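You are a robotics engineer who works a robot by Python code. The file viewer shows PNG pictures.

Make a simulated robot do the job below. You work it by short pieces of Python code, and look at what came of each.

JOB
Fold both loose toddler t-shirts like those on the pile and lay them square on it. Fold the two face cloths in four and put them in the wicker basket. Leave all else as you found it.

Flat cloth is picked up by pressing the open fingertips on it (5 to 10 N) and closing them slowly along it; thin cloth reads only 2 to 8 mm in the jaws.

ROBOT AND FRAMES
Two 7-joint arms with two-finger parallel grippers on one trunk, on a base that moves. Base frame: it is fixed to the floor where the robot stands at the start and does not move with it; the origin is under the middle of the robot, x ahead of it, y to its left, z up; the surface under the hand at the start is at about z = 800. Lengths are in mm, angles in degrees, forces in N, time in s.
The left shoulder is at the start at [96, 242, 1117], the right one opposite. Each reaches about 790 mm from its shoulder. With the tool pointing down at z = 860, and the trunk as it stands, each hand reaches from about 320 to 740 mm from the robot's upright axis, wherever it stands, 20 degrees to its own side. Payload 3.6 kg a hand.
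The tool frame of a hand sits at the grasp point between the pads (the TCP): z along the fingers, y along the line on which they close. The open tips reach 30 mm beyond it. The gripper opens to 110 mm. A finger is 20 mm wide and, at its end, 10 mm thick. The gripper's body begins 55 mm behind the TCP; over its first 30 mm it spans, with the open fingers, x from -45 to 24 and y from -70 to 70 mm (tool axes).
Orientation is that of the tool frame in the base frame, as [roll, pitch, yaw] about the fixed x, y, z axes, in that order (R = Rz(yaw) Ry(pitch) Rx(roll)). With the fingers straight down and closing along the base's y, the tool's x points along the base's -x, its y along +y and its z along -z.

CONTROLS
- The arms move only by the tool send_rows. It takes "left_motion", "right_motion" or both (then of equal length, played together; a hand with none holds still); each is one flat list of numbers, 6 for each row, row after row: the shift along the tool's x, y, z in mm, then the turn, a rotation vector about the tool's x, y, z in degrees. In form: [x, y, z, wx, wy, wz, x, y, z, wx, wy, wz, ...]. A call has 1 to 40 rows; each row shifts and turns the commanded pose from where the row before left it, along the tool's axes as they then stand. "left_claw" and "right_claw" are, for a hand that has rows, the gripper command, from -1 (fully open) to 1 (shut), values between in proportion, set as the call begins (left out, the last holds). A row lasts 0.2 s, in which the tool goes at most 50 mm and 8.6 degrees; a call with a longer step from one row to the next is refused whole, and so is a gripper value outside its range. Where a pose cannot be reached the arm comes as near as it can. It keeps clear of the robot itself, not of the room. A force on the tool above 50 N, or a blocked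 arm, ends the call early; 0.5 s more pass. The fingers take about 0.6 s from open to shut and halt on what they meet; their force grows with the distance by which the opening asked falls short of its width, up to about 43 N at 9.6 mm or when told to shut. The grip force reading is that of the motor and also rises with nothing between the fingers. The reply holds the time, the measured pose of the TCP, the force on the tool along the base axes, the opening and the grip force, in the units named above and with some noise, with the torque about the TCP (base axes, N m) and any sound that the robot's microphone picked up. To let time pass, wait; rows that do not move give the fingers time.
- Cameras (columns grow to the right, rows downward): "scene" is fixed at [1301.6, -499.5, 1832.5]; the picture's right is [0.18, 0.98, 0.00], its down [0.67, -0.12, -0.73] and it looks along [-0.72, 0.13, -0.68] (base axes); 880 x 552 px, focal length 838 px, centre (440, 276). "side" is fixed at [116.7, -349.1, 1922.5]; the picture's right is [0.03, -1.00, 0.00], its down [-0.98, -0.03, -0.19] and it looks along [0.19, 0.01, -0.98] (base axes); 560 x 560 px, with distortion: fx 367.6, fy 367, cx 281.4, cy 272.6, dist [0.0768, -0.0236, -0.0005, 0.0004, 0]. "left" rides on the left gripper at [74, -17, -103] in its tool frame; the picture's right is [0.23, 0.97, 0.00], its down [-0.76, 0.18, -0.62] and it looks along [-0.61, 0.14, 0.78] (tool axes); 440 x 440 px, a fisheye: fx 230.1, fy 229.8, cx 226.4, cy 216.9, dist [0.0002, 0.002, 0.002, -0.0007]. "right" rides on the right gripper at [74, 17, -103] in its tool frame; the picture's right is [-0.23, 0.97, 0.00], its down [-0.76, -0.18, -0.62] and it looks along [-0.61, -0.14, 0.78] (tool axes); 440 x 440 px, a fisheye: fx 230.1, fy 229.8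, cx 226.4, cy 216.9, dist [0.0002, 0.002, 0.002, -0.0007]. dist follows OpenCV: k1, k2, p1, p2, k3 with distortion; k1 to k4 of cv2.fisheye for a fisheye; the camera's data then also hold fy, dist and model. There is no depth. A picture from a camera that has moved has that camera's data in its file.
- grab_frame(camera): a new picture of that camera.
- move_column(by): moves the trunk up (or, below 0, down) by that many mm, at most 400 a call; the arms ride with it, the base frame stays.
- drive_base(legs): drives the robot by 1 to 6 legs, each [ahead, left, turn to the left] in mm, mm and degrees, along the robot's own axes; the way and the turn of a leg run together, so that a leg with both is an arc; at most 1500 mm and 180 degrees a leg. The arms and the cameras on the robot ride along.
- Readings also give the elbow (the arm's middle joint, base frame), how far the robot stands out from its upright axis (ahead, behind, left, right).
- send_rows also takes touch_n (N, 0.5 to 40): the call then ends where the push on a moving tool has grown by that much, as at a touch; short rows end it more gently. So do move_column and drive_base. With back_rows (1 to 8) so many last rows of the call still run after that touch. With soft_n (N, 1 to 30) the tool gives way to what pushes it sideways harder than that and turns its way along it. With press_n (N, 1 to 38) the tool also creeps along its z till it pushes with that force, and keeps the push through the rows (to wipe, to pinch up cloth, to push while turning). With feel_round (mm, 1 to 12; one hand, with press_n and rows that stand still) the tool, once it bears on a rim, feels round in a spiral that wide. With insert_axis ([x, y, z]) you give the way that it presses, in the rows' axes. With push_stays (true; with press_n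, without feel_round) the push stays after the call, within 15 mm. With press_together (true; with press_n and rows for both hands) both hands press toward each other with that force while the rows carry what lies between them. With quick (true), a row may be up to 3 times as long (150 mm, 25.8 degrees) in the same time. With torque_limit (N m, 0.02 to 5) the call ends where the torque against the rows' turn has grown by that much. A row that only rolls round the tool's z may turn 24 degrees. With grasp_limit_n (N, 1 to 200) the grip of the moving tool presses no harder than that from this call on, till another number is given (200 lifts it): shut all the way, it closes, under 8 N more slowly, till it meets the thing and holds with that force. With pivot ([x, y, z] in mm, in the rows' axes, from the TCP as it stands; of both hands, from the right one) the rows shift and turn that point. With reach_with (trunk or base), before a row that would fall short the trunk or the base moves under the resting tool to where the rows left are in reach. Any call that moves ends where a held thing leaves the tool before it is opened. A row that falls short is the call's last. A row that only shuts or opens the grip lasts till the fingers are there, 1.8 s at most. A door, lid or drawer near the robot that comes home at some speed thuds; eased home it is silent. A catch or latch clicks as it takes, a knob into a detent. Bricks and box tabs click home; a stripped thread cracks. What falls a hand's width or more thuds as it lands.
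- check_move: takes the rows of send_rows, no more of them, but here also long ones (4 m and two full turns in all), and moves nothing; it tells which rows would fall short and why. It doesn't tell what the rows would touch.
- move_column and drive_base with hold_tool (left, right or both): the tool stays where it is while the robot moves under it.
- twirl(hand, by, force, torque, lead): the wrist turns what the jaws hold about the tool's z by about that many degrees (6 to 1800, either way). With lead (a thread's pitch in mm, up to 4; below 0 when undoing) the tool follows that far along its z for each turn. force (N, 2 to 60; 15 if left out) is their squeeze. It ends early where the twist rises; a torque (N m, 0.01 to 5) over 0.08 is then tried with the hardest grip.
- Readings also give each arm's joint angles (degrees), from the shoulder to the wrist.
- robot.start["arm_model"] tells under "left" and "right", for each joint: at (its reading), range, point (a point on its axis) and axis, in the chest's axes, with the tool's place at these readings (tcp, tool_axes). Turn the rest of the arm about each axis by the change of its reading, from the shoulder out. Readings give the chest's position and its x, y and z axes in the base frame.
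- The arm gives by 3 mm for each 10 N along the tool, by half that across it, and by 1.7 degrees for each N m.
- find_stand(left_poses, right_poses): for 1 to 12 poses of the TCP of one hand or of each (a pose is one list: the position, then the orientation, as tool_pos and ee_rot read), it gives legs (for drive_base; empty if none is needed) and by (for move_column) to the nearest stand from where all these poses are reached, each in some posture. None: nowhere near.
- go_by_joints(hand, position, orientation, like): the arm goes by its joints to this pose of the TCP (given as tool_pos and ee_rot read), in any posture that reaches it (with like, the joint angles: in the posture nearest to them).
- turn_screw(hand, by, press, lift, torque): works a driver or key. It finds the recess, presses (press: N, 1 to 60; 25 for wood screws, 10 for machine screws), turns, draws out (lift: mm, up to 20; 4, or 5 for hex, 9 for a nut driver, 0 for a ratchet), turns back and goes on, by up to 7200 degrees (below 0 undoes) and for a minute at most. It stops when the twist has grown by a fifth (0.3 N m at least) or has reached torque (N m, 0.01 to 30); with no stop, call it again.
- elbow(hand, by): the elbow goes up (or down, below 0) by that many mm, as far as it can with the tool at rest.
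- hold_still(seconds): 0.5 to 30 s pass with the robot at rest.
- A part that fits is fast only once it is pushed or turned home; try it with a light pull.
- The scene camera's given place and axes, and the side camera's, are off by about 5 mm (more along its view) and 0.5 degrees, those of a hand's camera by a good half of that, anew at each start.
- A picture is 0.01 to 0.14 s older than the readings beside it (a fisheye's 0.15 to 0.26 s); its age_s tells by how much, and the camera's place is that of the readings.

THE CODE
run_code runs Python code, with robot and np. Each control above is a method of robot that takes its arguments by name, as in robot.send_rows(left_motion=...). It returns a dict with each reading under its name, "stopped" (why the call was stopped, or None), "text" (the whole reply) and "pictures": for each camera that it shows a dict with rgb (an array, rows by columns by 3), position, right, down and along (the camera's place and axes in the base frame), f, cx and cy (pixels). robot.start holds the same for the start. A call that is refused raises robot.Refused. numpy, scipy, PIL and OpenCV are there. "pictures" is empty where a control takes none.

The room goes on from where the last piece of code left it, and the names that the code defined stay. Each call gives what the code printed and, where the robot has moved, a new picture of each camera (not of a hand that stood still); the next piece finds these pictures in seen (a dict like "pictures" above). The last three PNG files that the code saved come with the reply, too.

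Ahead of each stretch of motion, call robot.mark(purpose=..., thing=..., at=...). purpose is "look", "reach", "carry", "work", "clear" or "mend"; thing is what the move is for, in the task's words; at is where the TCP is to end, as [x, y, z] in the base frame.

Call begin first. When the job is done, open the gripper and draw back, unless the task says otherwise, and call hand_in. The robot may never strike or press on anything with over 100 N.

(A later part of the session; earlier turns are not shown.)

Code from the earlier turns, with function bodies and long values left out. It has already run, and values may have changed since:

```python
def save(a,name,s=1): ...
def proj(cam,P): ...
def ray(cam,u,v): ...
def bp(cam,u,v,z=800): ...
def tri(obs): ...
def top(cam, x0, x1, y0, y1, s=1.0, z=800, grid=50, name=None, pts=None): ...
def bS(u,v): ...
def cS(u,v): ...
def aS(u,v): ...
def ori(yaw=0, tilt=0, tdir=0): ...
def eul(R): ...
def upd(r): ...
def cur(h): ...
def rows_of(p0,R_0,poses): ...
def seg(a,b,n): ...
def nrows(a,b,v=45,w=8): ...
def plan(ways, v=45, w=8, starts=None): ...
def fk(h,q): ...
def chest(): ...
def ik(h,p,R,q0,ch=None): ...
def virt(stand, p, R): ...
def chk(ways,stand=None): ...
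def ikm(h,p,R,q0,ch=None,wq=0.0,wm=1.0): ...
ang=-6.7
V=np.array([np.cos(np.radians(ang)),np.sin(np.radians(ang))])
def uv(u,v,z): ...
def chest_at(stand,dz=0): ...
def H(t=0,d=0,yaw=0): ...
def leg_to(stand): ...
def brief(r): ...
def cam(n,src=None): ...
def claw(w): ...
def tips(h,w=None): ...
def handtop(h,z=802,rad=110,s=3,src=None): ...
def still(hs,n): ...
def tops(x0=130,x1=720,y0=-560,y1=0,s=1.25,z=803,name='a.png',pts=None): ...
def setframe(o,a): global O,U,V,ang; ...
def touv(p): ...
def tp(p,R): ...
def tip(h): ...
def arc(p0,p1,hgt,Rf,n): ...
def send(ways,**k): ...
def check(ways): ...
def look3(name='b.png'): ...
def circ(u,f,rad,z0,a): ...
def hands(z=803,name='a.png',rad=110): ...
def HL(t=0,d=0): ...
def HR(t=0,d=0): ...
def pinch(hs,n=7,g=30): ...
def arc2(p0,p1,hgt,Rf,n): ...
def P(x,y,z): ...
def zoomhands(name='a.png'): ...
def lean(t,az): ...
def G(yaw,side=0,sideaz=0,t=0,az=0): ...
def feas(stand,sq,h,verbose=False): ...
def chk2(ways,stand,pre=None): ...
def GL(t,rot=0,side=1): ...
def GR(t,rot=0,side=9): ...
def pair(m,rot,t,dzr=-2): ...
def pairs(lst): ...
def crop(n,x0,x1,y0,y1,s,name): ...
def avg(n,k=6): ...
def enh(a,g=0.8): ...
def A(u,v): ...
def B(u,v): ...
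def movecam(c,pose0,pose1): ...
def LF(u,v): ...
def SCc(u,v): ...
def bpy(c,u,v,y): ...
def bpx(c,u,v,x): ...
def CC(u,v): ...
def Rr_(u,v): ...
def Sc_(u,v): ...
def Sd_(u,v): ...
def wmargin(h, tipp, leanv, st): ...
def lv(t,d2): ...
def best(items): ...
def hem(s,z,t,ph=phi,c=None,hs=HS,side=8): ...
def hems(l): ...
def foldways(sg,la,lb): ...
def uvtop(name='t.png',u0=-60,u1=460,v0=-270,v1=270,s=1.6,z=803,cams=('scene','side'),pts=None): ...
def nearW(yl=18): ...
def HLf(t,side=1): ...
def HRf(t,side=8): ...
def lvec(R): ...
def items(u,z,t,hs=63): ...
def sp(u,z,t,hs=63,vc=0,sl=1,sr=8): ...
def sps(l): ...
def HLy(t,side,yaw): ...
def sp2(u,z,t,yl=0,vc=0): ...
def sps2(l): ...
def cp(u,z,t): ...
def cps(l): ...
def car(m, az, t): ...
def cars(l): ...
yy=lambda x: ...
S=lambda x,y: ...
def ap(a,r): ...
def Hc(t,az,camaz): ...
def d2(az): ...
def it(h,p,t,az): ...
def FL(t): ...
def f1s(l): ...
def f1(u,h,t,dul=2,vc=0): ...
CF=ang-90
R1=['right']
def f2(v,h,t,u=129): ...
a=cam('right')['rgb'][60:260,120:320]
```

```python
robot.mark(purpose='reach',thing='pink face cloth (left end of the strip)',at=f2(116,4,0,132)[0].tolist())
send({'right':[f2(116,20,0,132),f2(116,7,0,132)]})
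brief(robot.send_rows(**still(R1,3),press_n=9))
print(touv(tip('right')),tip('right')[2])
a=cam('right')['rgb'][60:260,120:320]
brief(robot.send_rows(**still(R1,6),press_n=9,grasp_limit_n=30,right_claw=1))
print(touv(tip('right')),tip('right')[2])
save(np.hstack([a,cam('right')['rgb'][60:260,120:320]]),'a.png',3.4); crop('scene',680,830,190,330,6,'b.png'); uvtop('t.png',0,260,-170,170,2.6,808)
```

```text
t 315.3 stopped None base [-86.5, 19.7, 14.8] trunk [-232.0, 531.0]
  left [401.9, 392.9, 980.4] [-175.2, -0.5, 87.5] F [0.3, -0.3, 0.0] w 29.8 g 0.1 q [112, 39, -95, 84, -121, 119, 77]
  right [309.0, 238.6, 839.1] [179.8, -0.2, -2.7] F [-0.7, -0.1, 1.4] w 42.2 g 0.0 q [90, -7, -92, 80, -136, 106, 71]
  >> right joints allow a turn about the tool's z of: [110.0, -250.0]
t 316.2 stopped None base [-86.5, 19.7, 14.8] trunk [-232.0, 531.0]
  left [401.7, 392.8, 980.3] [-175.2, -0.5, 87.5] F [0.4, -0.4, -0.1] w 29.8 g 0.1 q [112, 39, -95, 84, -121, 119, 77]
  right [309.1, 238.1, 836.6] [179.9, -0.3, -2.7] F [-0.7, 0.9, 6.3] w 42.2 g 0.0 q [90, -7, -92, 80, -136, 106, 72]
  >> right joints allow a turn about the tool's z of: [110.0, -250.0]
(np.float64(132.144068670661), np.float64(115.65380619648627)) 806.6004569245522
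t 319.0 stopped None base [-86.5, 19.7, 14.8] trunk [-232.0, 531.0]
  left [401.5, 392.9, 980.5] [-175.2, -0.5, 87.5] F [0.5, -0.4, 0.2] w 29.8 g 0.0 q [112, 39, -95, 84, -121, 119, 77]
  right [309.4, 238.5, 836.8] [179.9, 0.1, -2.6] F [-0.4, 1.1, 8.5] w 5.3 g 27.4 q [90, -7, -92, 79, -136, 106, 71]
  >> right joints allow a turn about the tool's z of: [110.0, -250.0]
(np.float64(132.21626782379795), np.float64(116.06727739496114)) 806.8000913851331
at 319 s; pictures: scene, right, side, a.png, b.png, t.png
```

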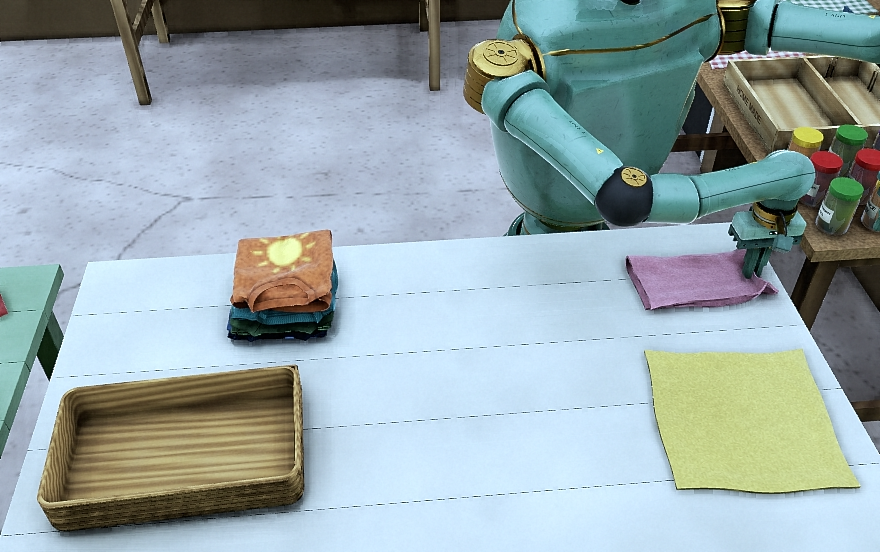

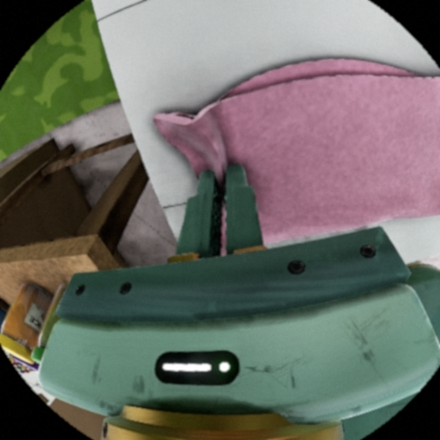

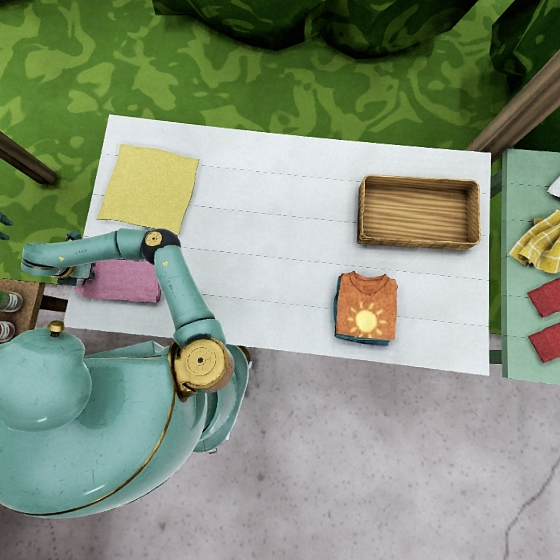

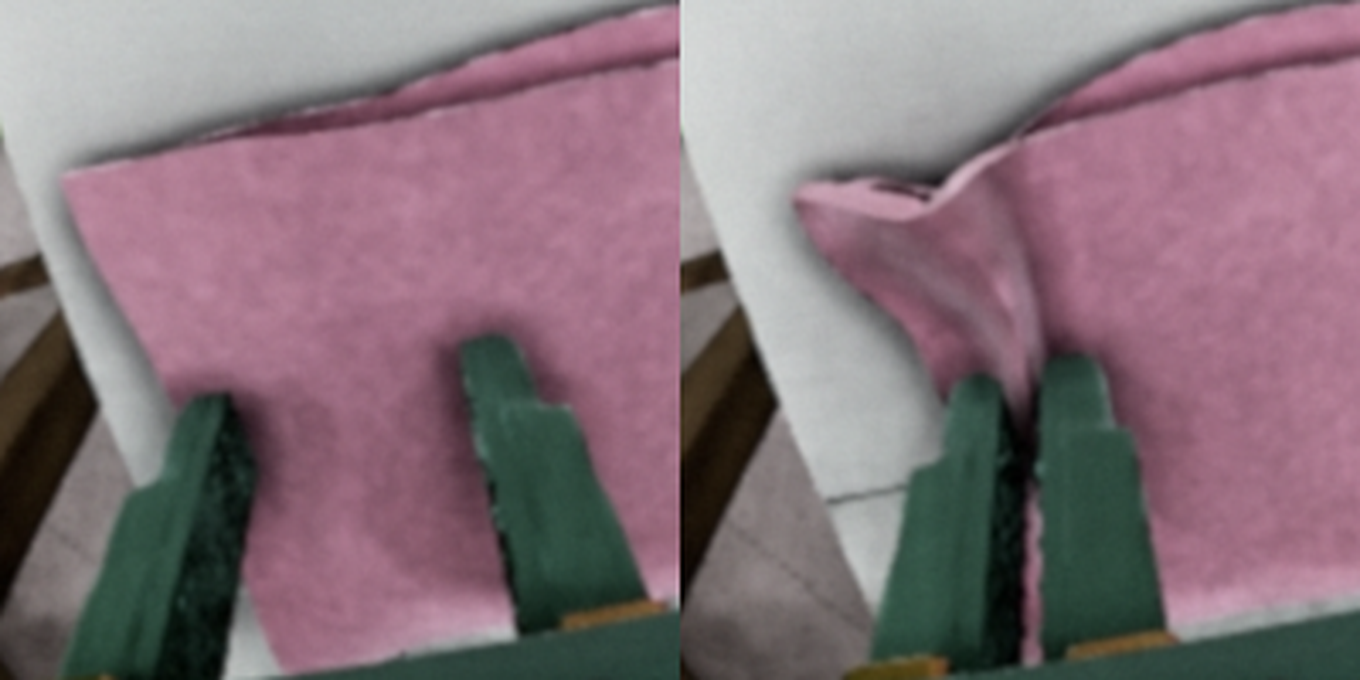

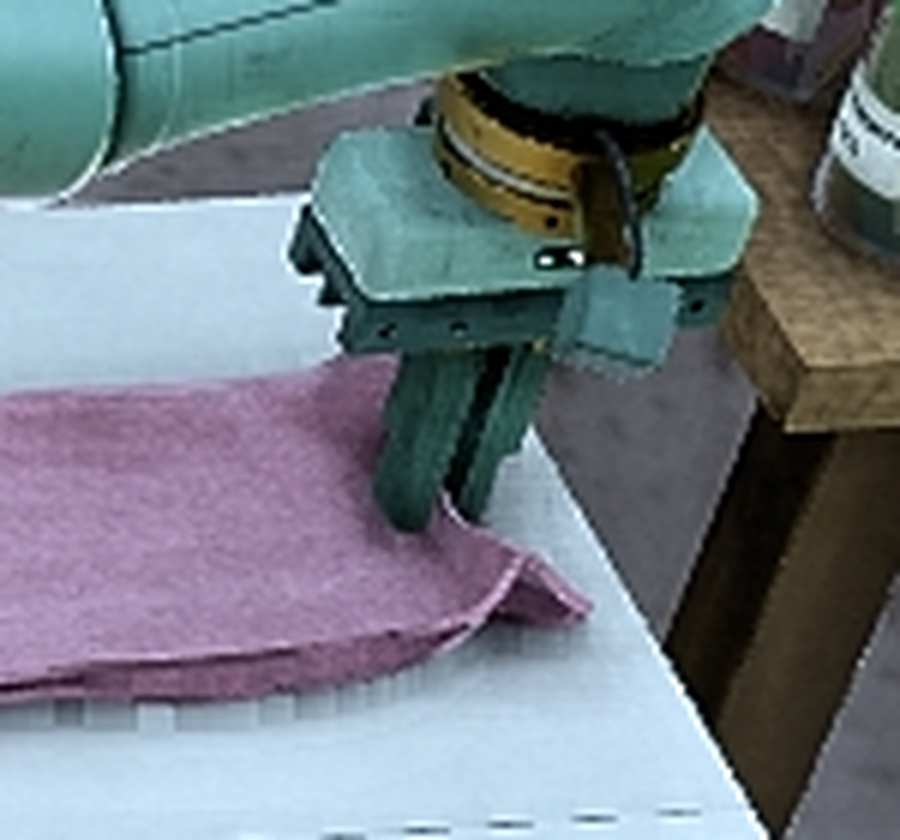

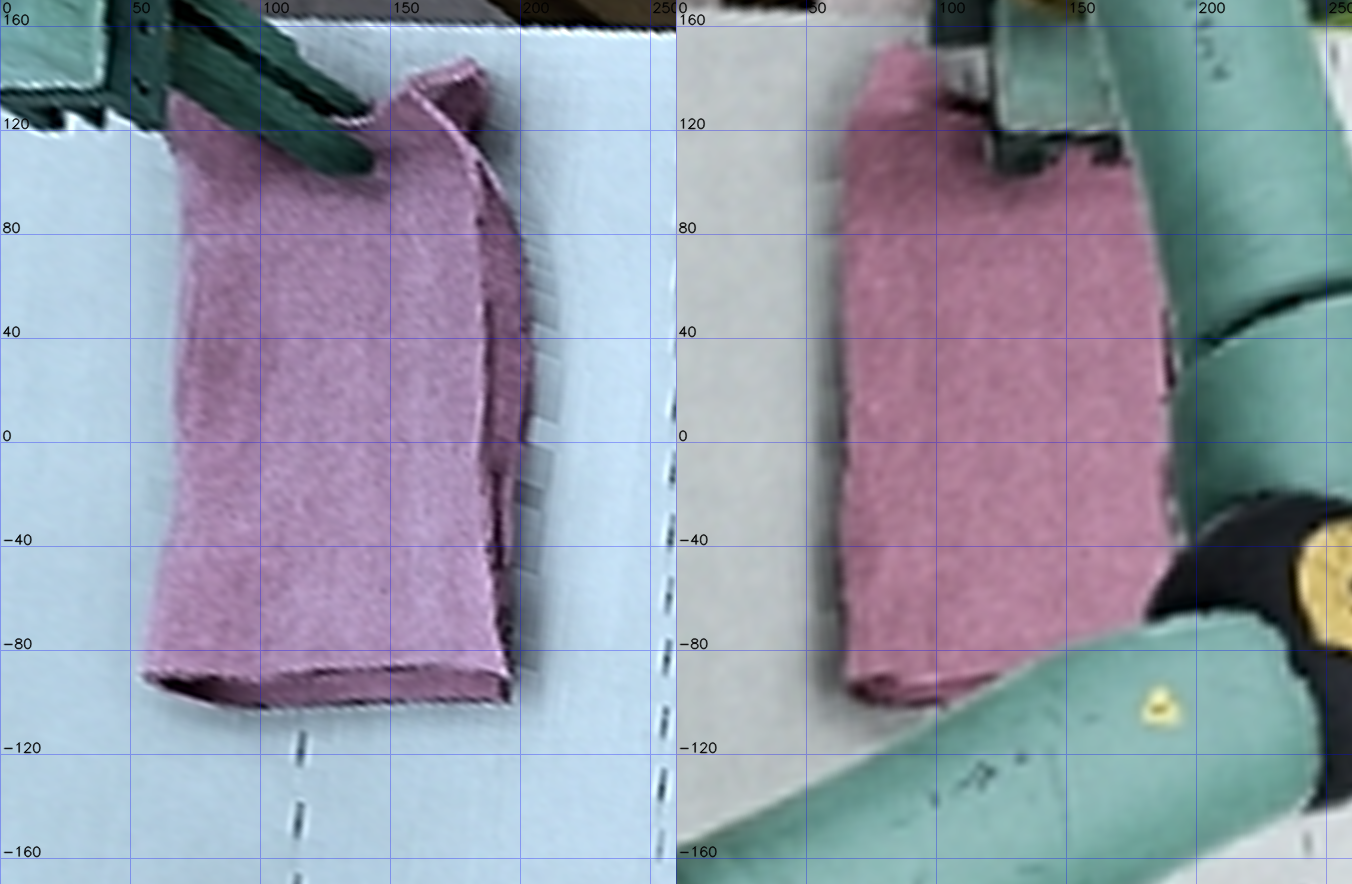

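```python
robot.mark(purpose='work',thing='pink face cloth (second fold)',at=f2(-70,28,38,132)[0].tolist())
send({'right':[f2(115,19,0,132),f2(108,39,2,132),f2(96,60,5,132)]})
save(cam('right')['rgb'][0:280,100:440],'a.png',3); crop('scene',600,830,190,330,5,'b.png')
```

```text
t 320.1 stopped None base [-86.5, 19.7, 14.8] trunk [-232.0, 531.0]
  left [401.8, 393.0, 980.4] [-175.2, -0.4, 87.5] F [0.0, -0.4, -0.7] w 29.8 g 0.0 q [112, 39, -95, 84, -121, 119, 77]
  right [307.3, 215.8, 889.2] [-175.1, 0.0, -2.6] F [-0.3, 0.4, -0.1] w 5.0 g 25.2 q [93, 0, -87, 93, -135, 108, 75]
  >> right joints allow a turn about the tool's z of: [110.0, -260.0]
at 320 s; pictures: scene, right, side, a.png, b.png
```

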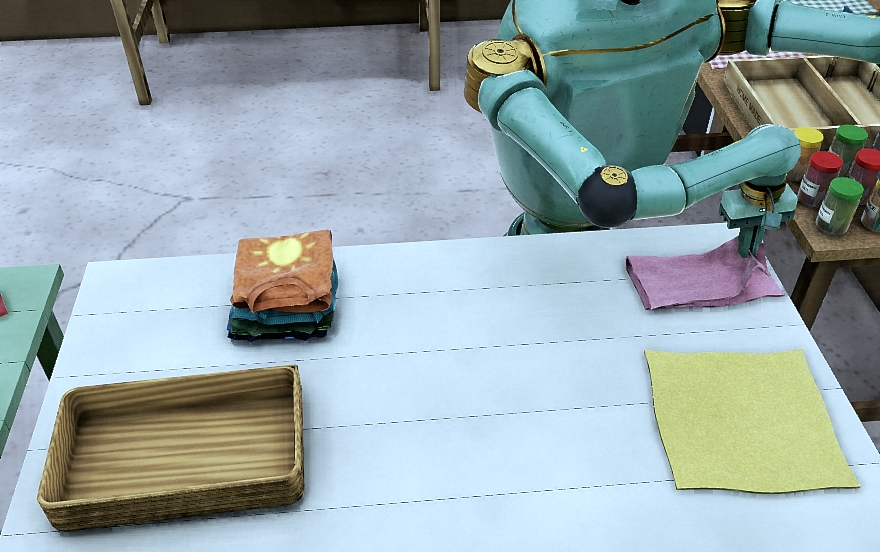

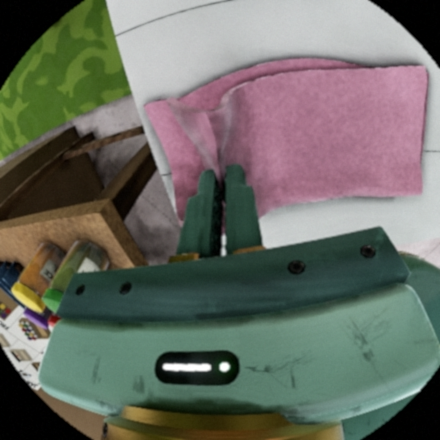

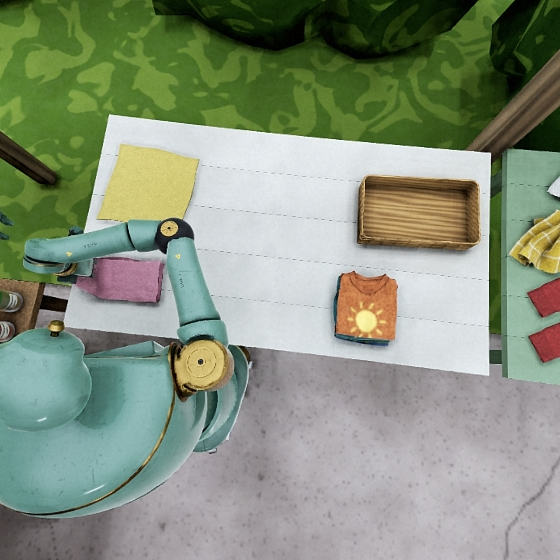

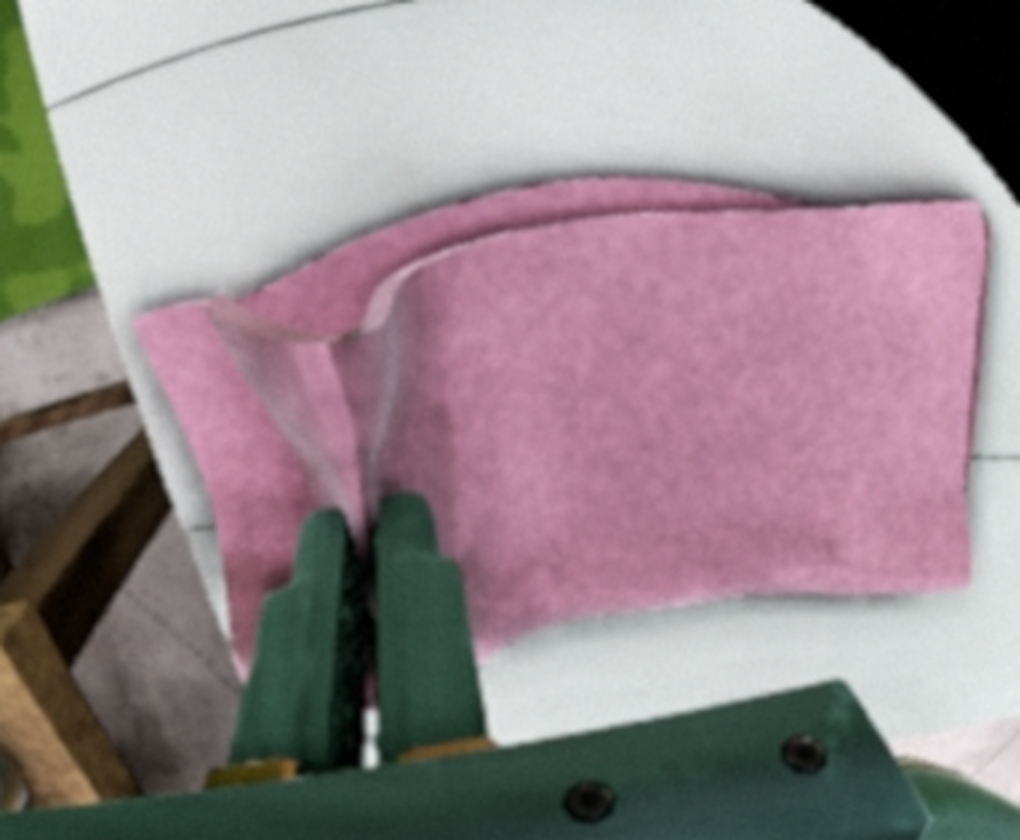

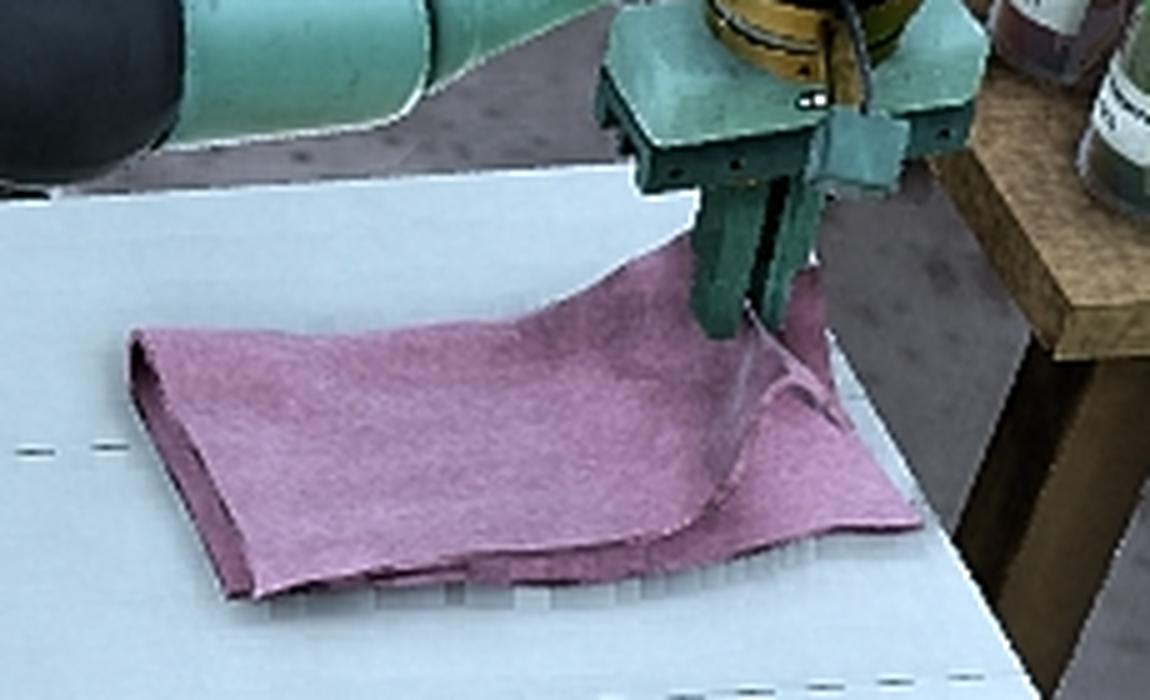

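```python
robot.mark(purpose='mend',thing='pink face cloth (only one layer caught)',at=f2(-66,20,7,130)[0].tolist())
send({'right':[f2(105,42,2,132),f2(111,26,0,132),f2(113,18,-2,132)]})
send({'right':[f2(114,19,-2,132),f2(117,26,-2,132),f2(117,42,0,132)]},right_claw=claw(52))
kw=plan({'right':[f2(80,62,2,131),f2(-30,55,6,130),f2(-64,30,7,130)]},v=45)
print(robot.check_move(**kw)['text'])
brief(robot.send_rows(**kw))
save(cam('right')['rgb'][20:280,80:380],'a.png',3.4); uvtop('b.png',0,260,-170,190,2.6,808); uvtop('t.png',50,220,-130,20,5,805,cams=('right',),pts=tips('right'))
```

```text
t 321.2 stopped None base [-86.5, 19.7, 14.8] trunk [-232.0, 531.0]
  left [401.9, 393.1, 980.3] [-175.2, -0.5, 87.5] F [0.0, -0.2, -0.1] w 29.8 g 0.0 q [112, 39, -95, 84, -121, 119, 77]
  right [309.5, 236.0, 849.7] [178.2, 0.1, -2.6] F [0.3, 0.0, 0.4] w 5.0 g 24.9 q [92, -8, -92, 79, -134, 108, 70]
  >> right joints allow a turn about the tool's z of: [110.0, -250.0]
t 322.2 stopped None base [-86.5, 19.7, 14.8] trunk [-232.0, 531.0]
  left [402.0, 393.0, 980.2] [-175.2, -0.5, 87.5] F [0.3, -0.4, -0.2] w 29.8 g 0.0 q [112, 39, -95, 84, -121, 119, 77]
  right [309.6, 239.8, 873.2] [179.8, -0.3, -2.6] F [-0.1, 0.8, 0.0] w 52.4 g 0.0 q [94, -8, -91, 81, -133, 109, 71]
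  >> right joints allow a turn about the tool's z of: [120.0, -250.0]
every row is in reach
t 323.7 stopped None base [-86.5, 19.8, 14.8] trunk [-232.0, 531.0]
  left [401.8, 393.3, 980.2] [-175.2, -0.4, 87.5] F [0.4, -0.5, -0.4] w 29.8 g 0.1 q [112, 39, -95, 84, -121, 119, 77]
  right [299.1, 55.5, 861.7] [-173.0, 0.2, -2.2] F [-0.4, 0.5, 0.3] w 52.4 g 0.0 q [87, 30, -88, 126, -139, 105, 80]
  >> right joints allow a turn about the tool's z of: [110.0, -280.0]
at 324 s; pictures: scene, right, side, a.png, b.png, t.png
```

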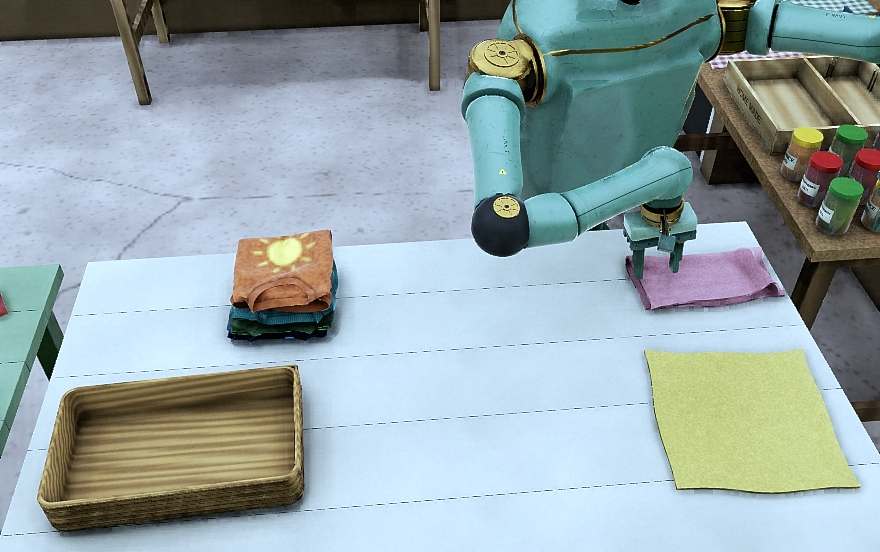

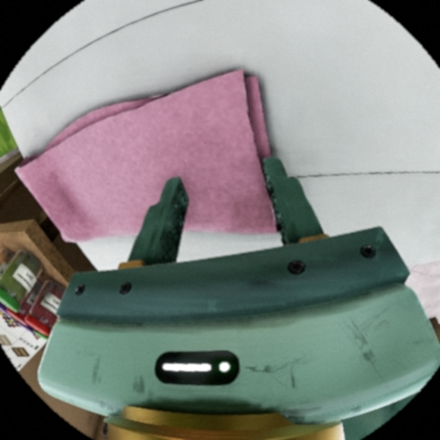

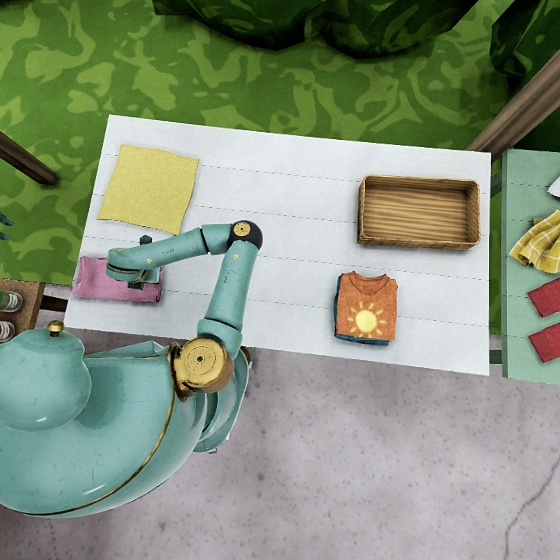

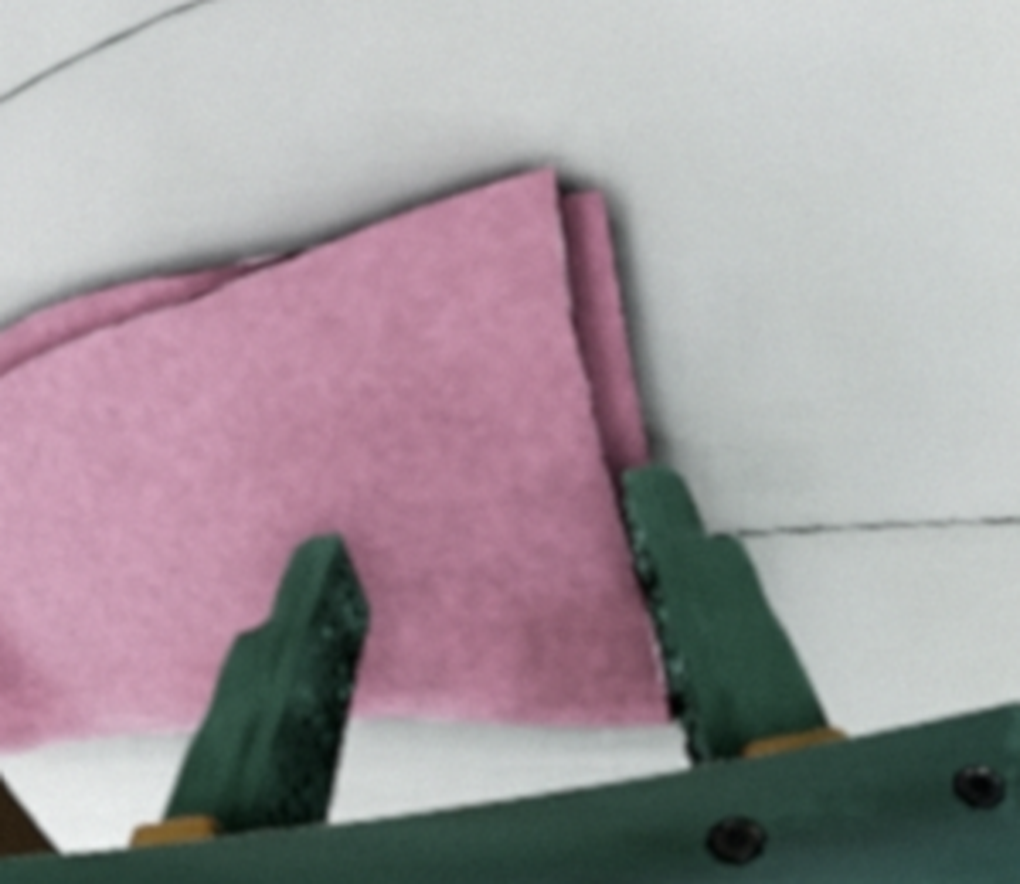

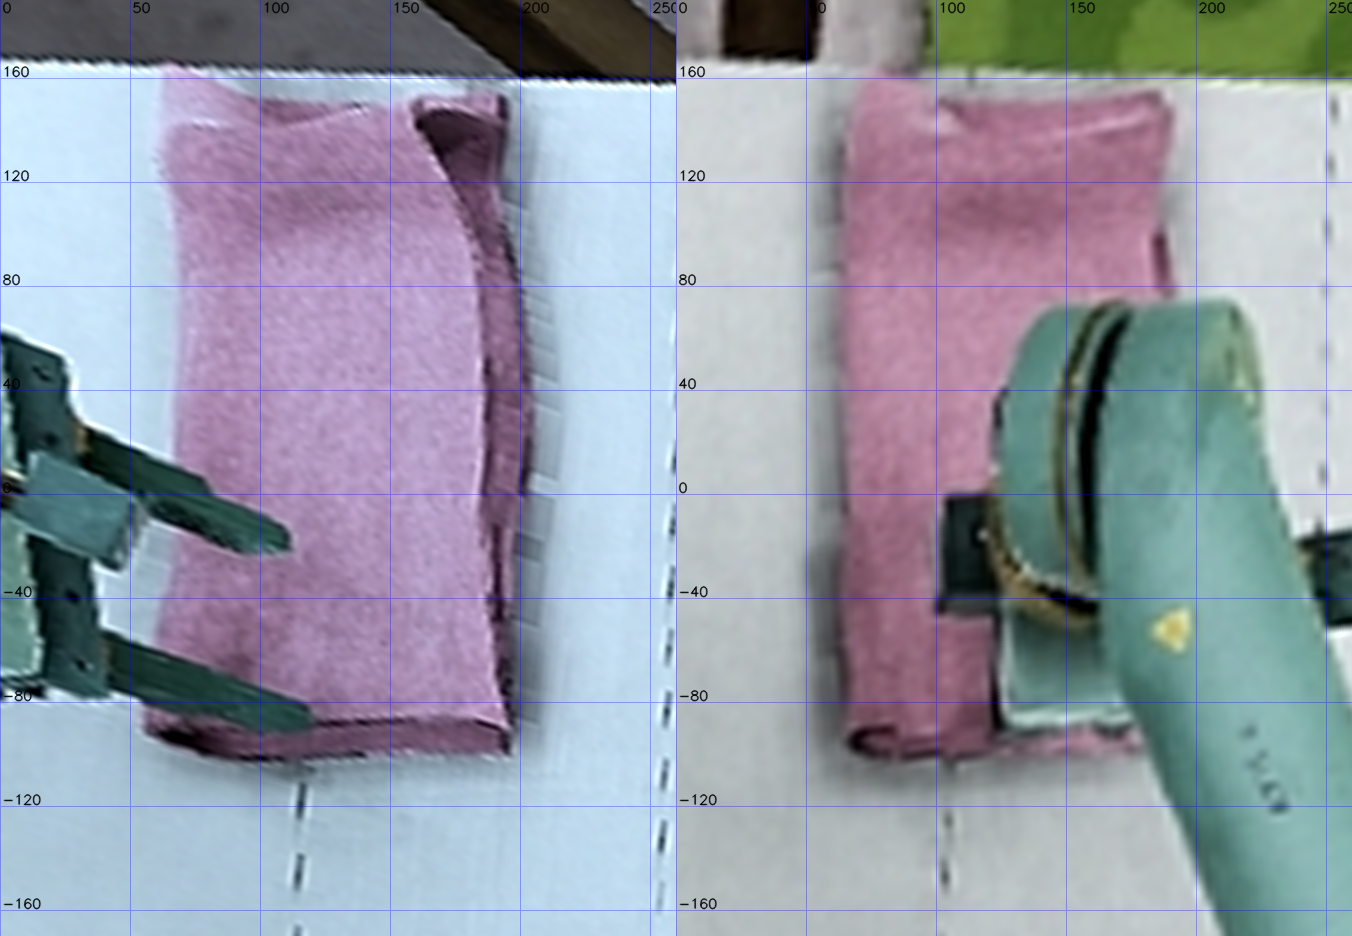

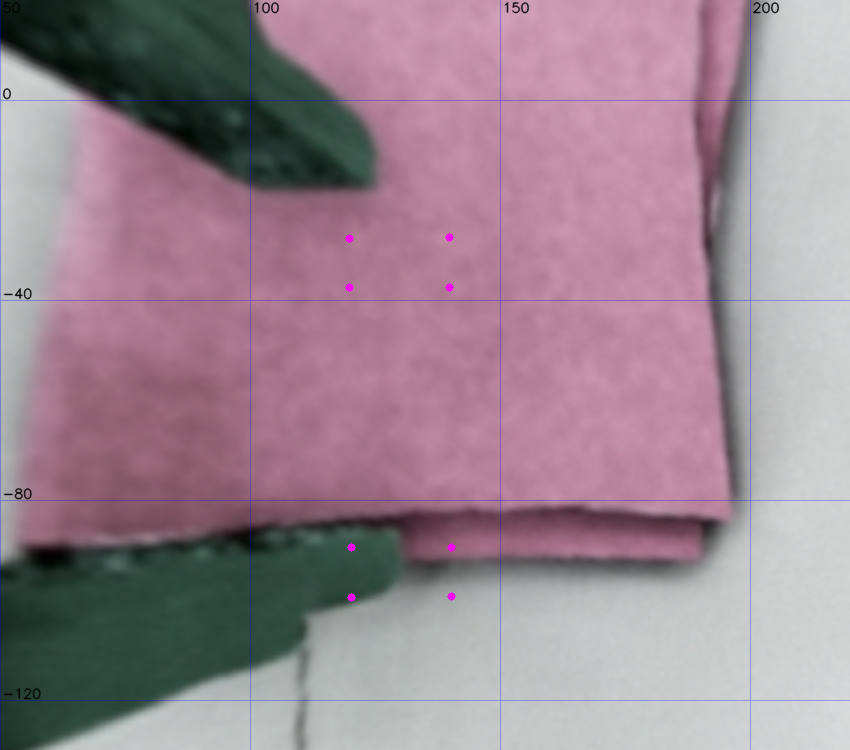

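```python
robot.mark(purpose='reach',thing='pink face cloth (right end of the strip)',at=f2(-58.5,6,7,138)[0].tolist())
send({'right':[f2(-59,18,7,137),f2(-58.5,8,7,138)]})
brief(robot.send_rows(**still(R1,3),press_n=8))
print(touv(tip('right')),tip('right')[2])
uvtop('t.png',50,220,-130,20,5,805,cams=('right',),pts=tips('right'))
save(cam('right')['rgb'][60:260,130:330],'a.png',4.5)
```

```text
t 324.6 stopped None base [-86.5, 19.7, 14.8] trunk [-232.0, 531.0]
  left [401.8, 392.8, 980.5] [-175.2, -0.5, 87.5] F [0.4, -0.6, -0.2] w 29.8 g 0.0 q [112, 39, -95, 84, -121, 119, 77]
  right [306.9, 60.0, 840.5] [-173.1, 0.3, -2.7] F [-0.5, 0.3, 1.7] w 52.4 g 0.1 q [85, 30, -90, 123, -141, 102, 79]
  >> right joints allow a turn about the tool's z of: [110.0, -280.0]
t 325.4 stopped None base [-86.5, 19.7, 14.8] trunk [-232.0, 531.0]
  left [401.7, 392.8, 980.4] [-175.2, -0.5, 87.5] F [0.7, -0.6, -0.1] w 29.8 g 0.1 q [112, 39, -95, 84, -121, 119, 77]
  right [307.0, 60.0, 838.7] [-173.1, 0.2, -2.7] F [0.1, -0.9, 6.8] w 52.4 g 0.2 q [85, 30, -90, 123, -141, 102, 79]
  >> right joints allow a turn about the tool's z of: [110.0, -280.0]
(np.float64(137.87072101930298), np.float64(-58.70119951129259)) 808.9174611886405
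at 325 s; pictures: scene, right, side, t.png, a.png
```

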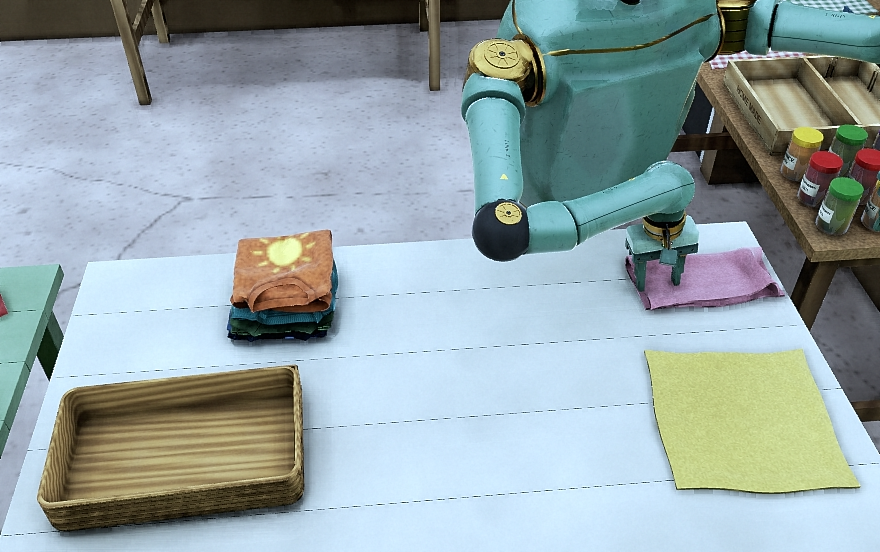

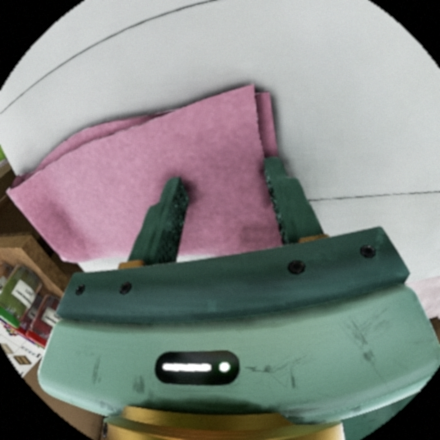

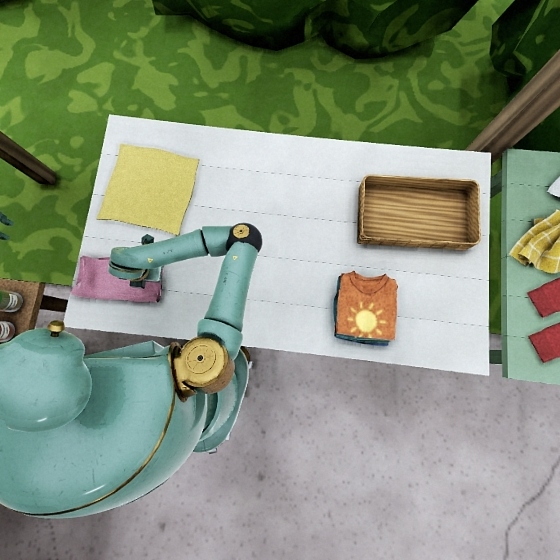

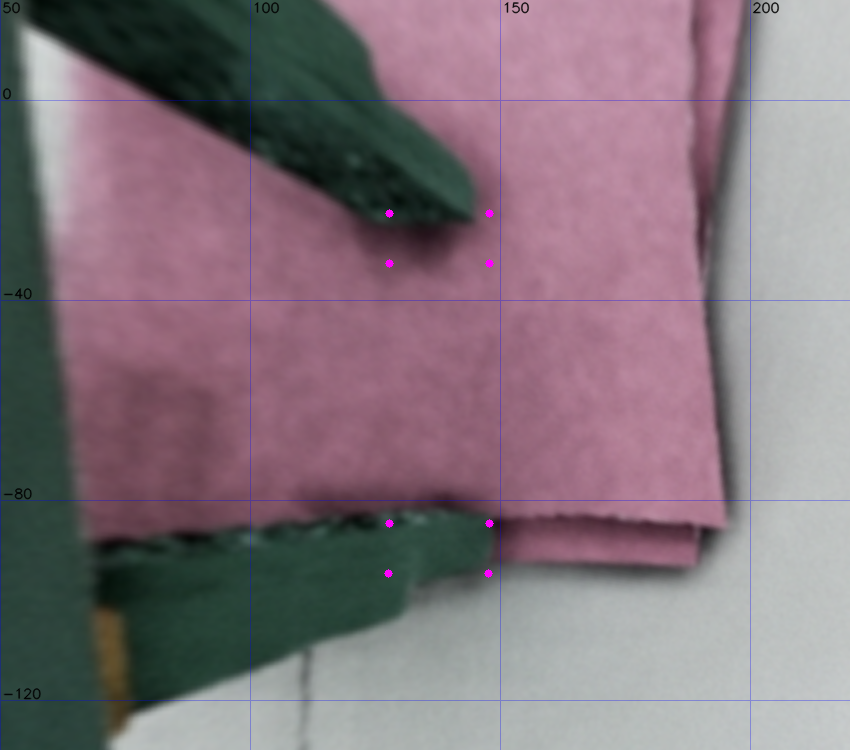

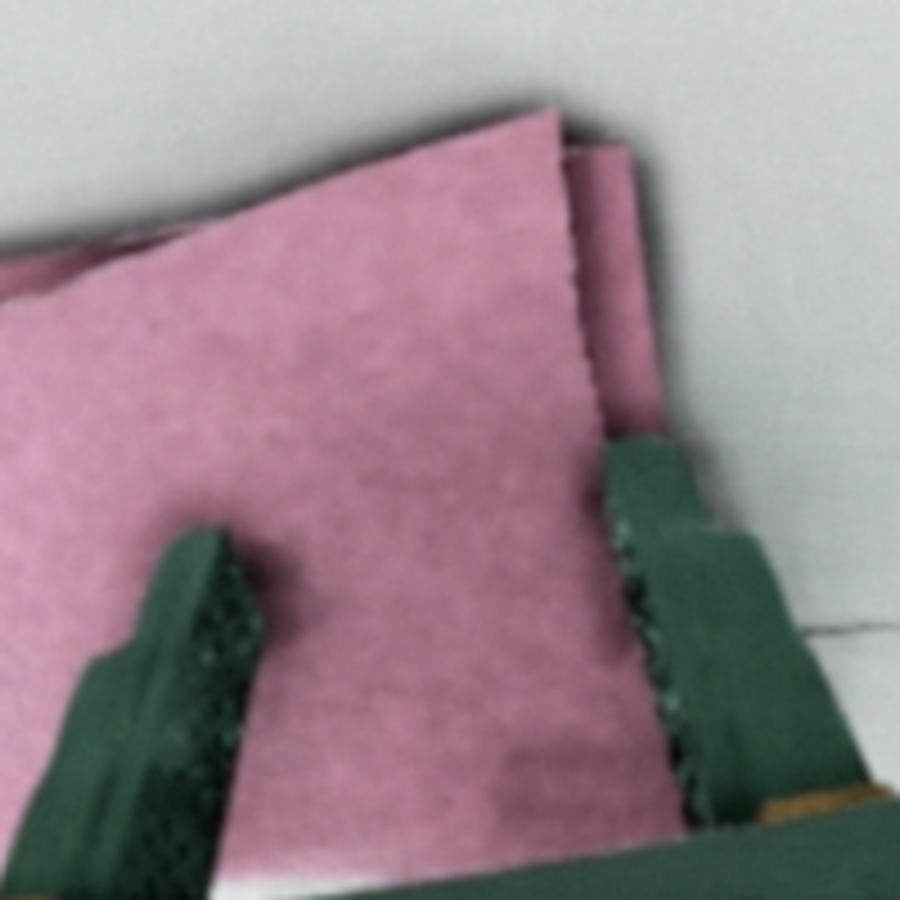

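```python
def sweep(d,n,extra=0,h='right'):
    p,R=cur(h); v=R.inv().apply(np.r_[d,0])/n
    return [float(a) for a in (list(v)+[0,0,0])*n+[0]*6*extra]
brief(robot.send_rows(right_motion=sweep(V*11,2,1),press_n=8,right_claw=claw(29)))
print(touv(tip('right')),tip('right')[2])
save(cam('right')['rgb'][60:260,130:330],'a.png',4.5); crop('scene',600,830,190,330,5,'b.png')
```

```text
t 326.3 stopped None base [-86.5, 19.7, 14.8] trunk [-232.0, 531.0]
  left [401.6, 392.5, 980.6] [-175.2, -0.5, 87.5] F [0.2, -0.4, -0.3] w 29.8 g 0.0 q [112, 39, -95, 84, -121, 119, 77]
  right [307.5, 70.4, 838.0] [-173.1, 0.0, -2.9] F [-0.2, -1.2, 4.8] w 29.1 g 1.2 q [85, 28, -90, 121, -142, 102, 79]
  >> right joints allow a turn about the tool's z of: [110.0, -280.0]
(np.float64(138.01497278124023), np.float64(-48.28944945246907)) 808.2172797421166
at 326 s; pictures: scene, right, side, a.png, b.png
```

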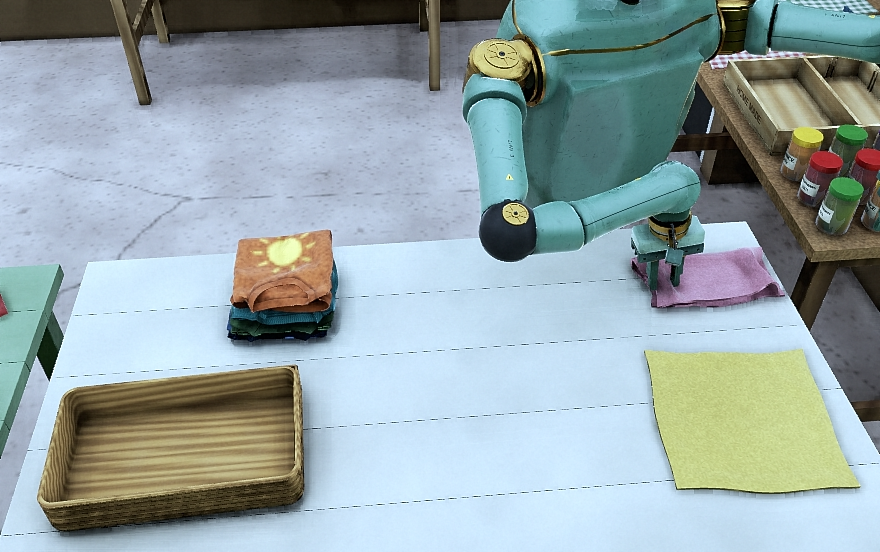

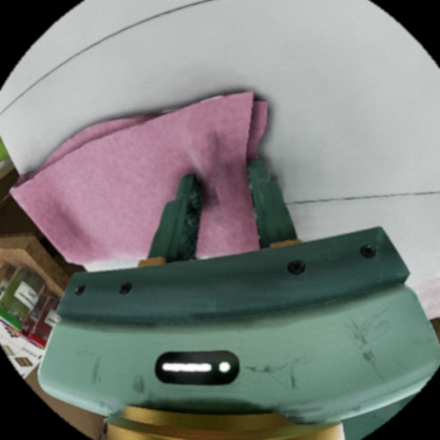

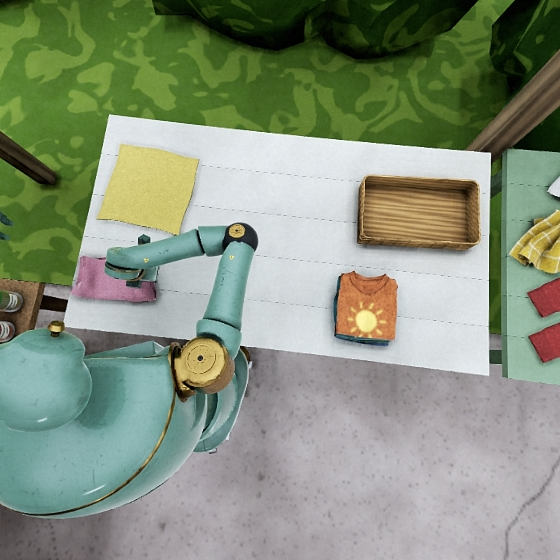

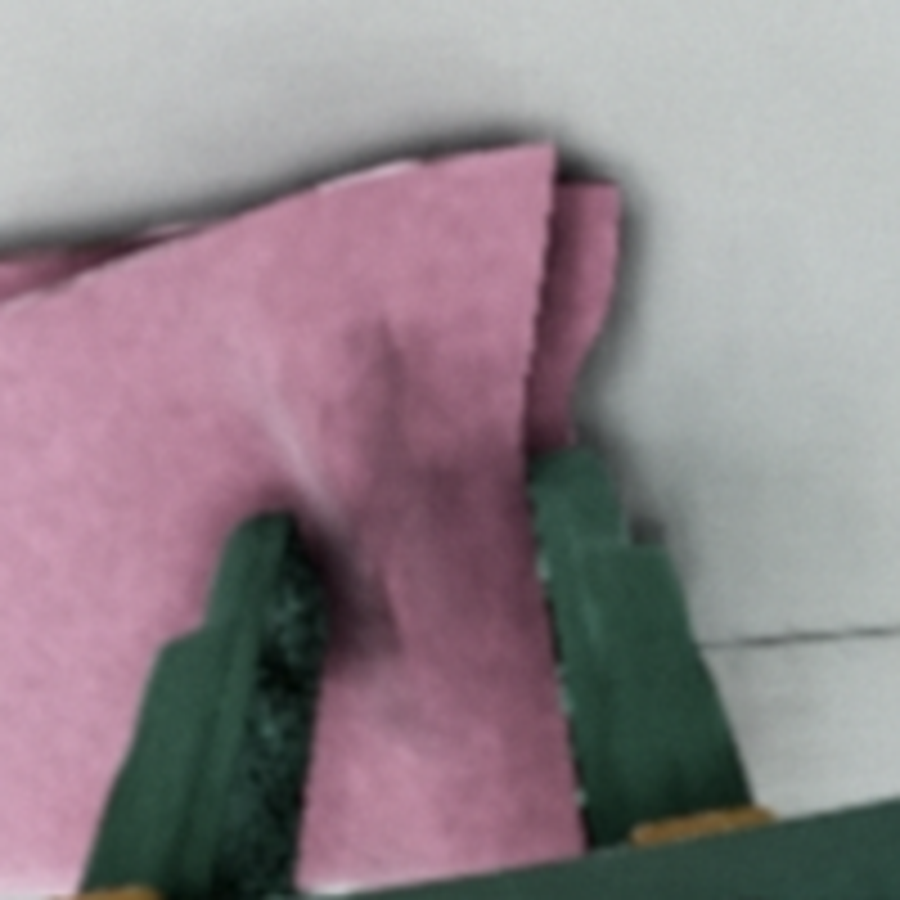

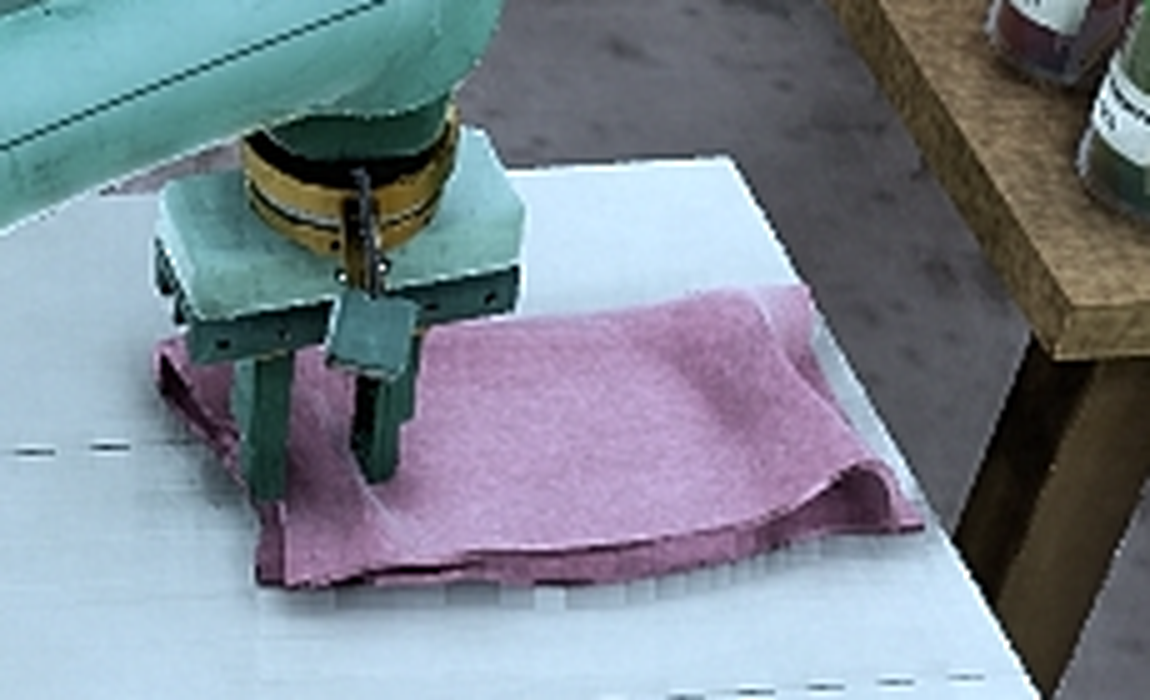

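```python
p,R=cur('right'); t0=tip('right')
poses=[tp(t0+np.r_[V*d,0],Hc(l,ang+180,CF)) for d,l in ((3.5,8.5),(7,10),(10,11))]
brief(robot.send_rows(right_motion=rows_of(p,R,poses)+[0.]*18,press_n=8,grasp_limit_n=22,right_claw=1))
print(touv(tip('right')),tip('right')[2])
save(cam('right')['rgb'][60:260,130:330],'a.png',4.5); crop('scene',600,830,190,330,5,'b.png')
```

```text
t 327.7 stopped None base [-86.5, 19.8, 14.8] trunk [-232.0, 531.0]
  left [401.5, 392.9, 980.6] [-175.2, -0.5, 87.5] F [0.3, -0.7, 0.0] w 29.8 g 0.3 q [112, 39, -95, 84, -121, 119, 77]
  right [308.0, 79.5, 837.5] [-168.8, -0.3, -2.7] F [-0.6, 0.1, 8.9] w 4.7 g 24.6 q [83, 28, -88, 122, -143, 99, 80]
  >> right joints allow a turn about the tool's z of: [110.0, -290.0]
(np.float64(138.2470411282763), np.float64(-36.953438805700294)) 808.0717487402409
at 328 s; pictures: scene, right, side, a.png, b.png
```

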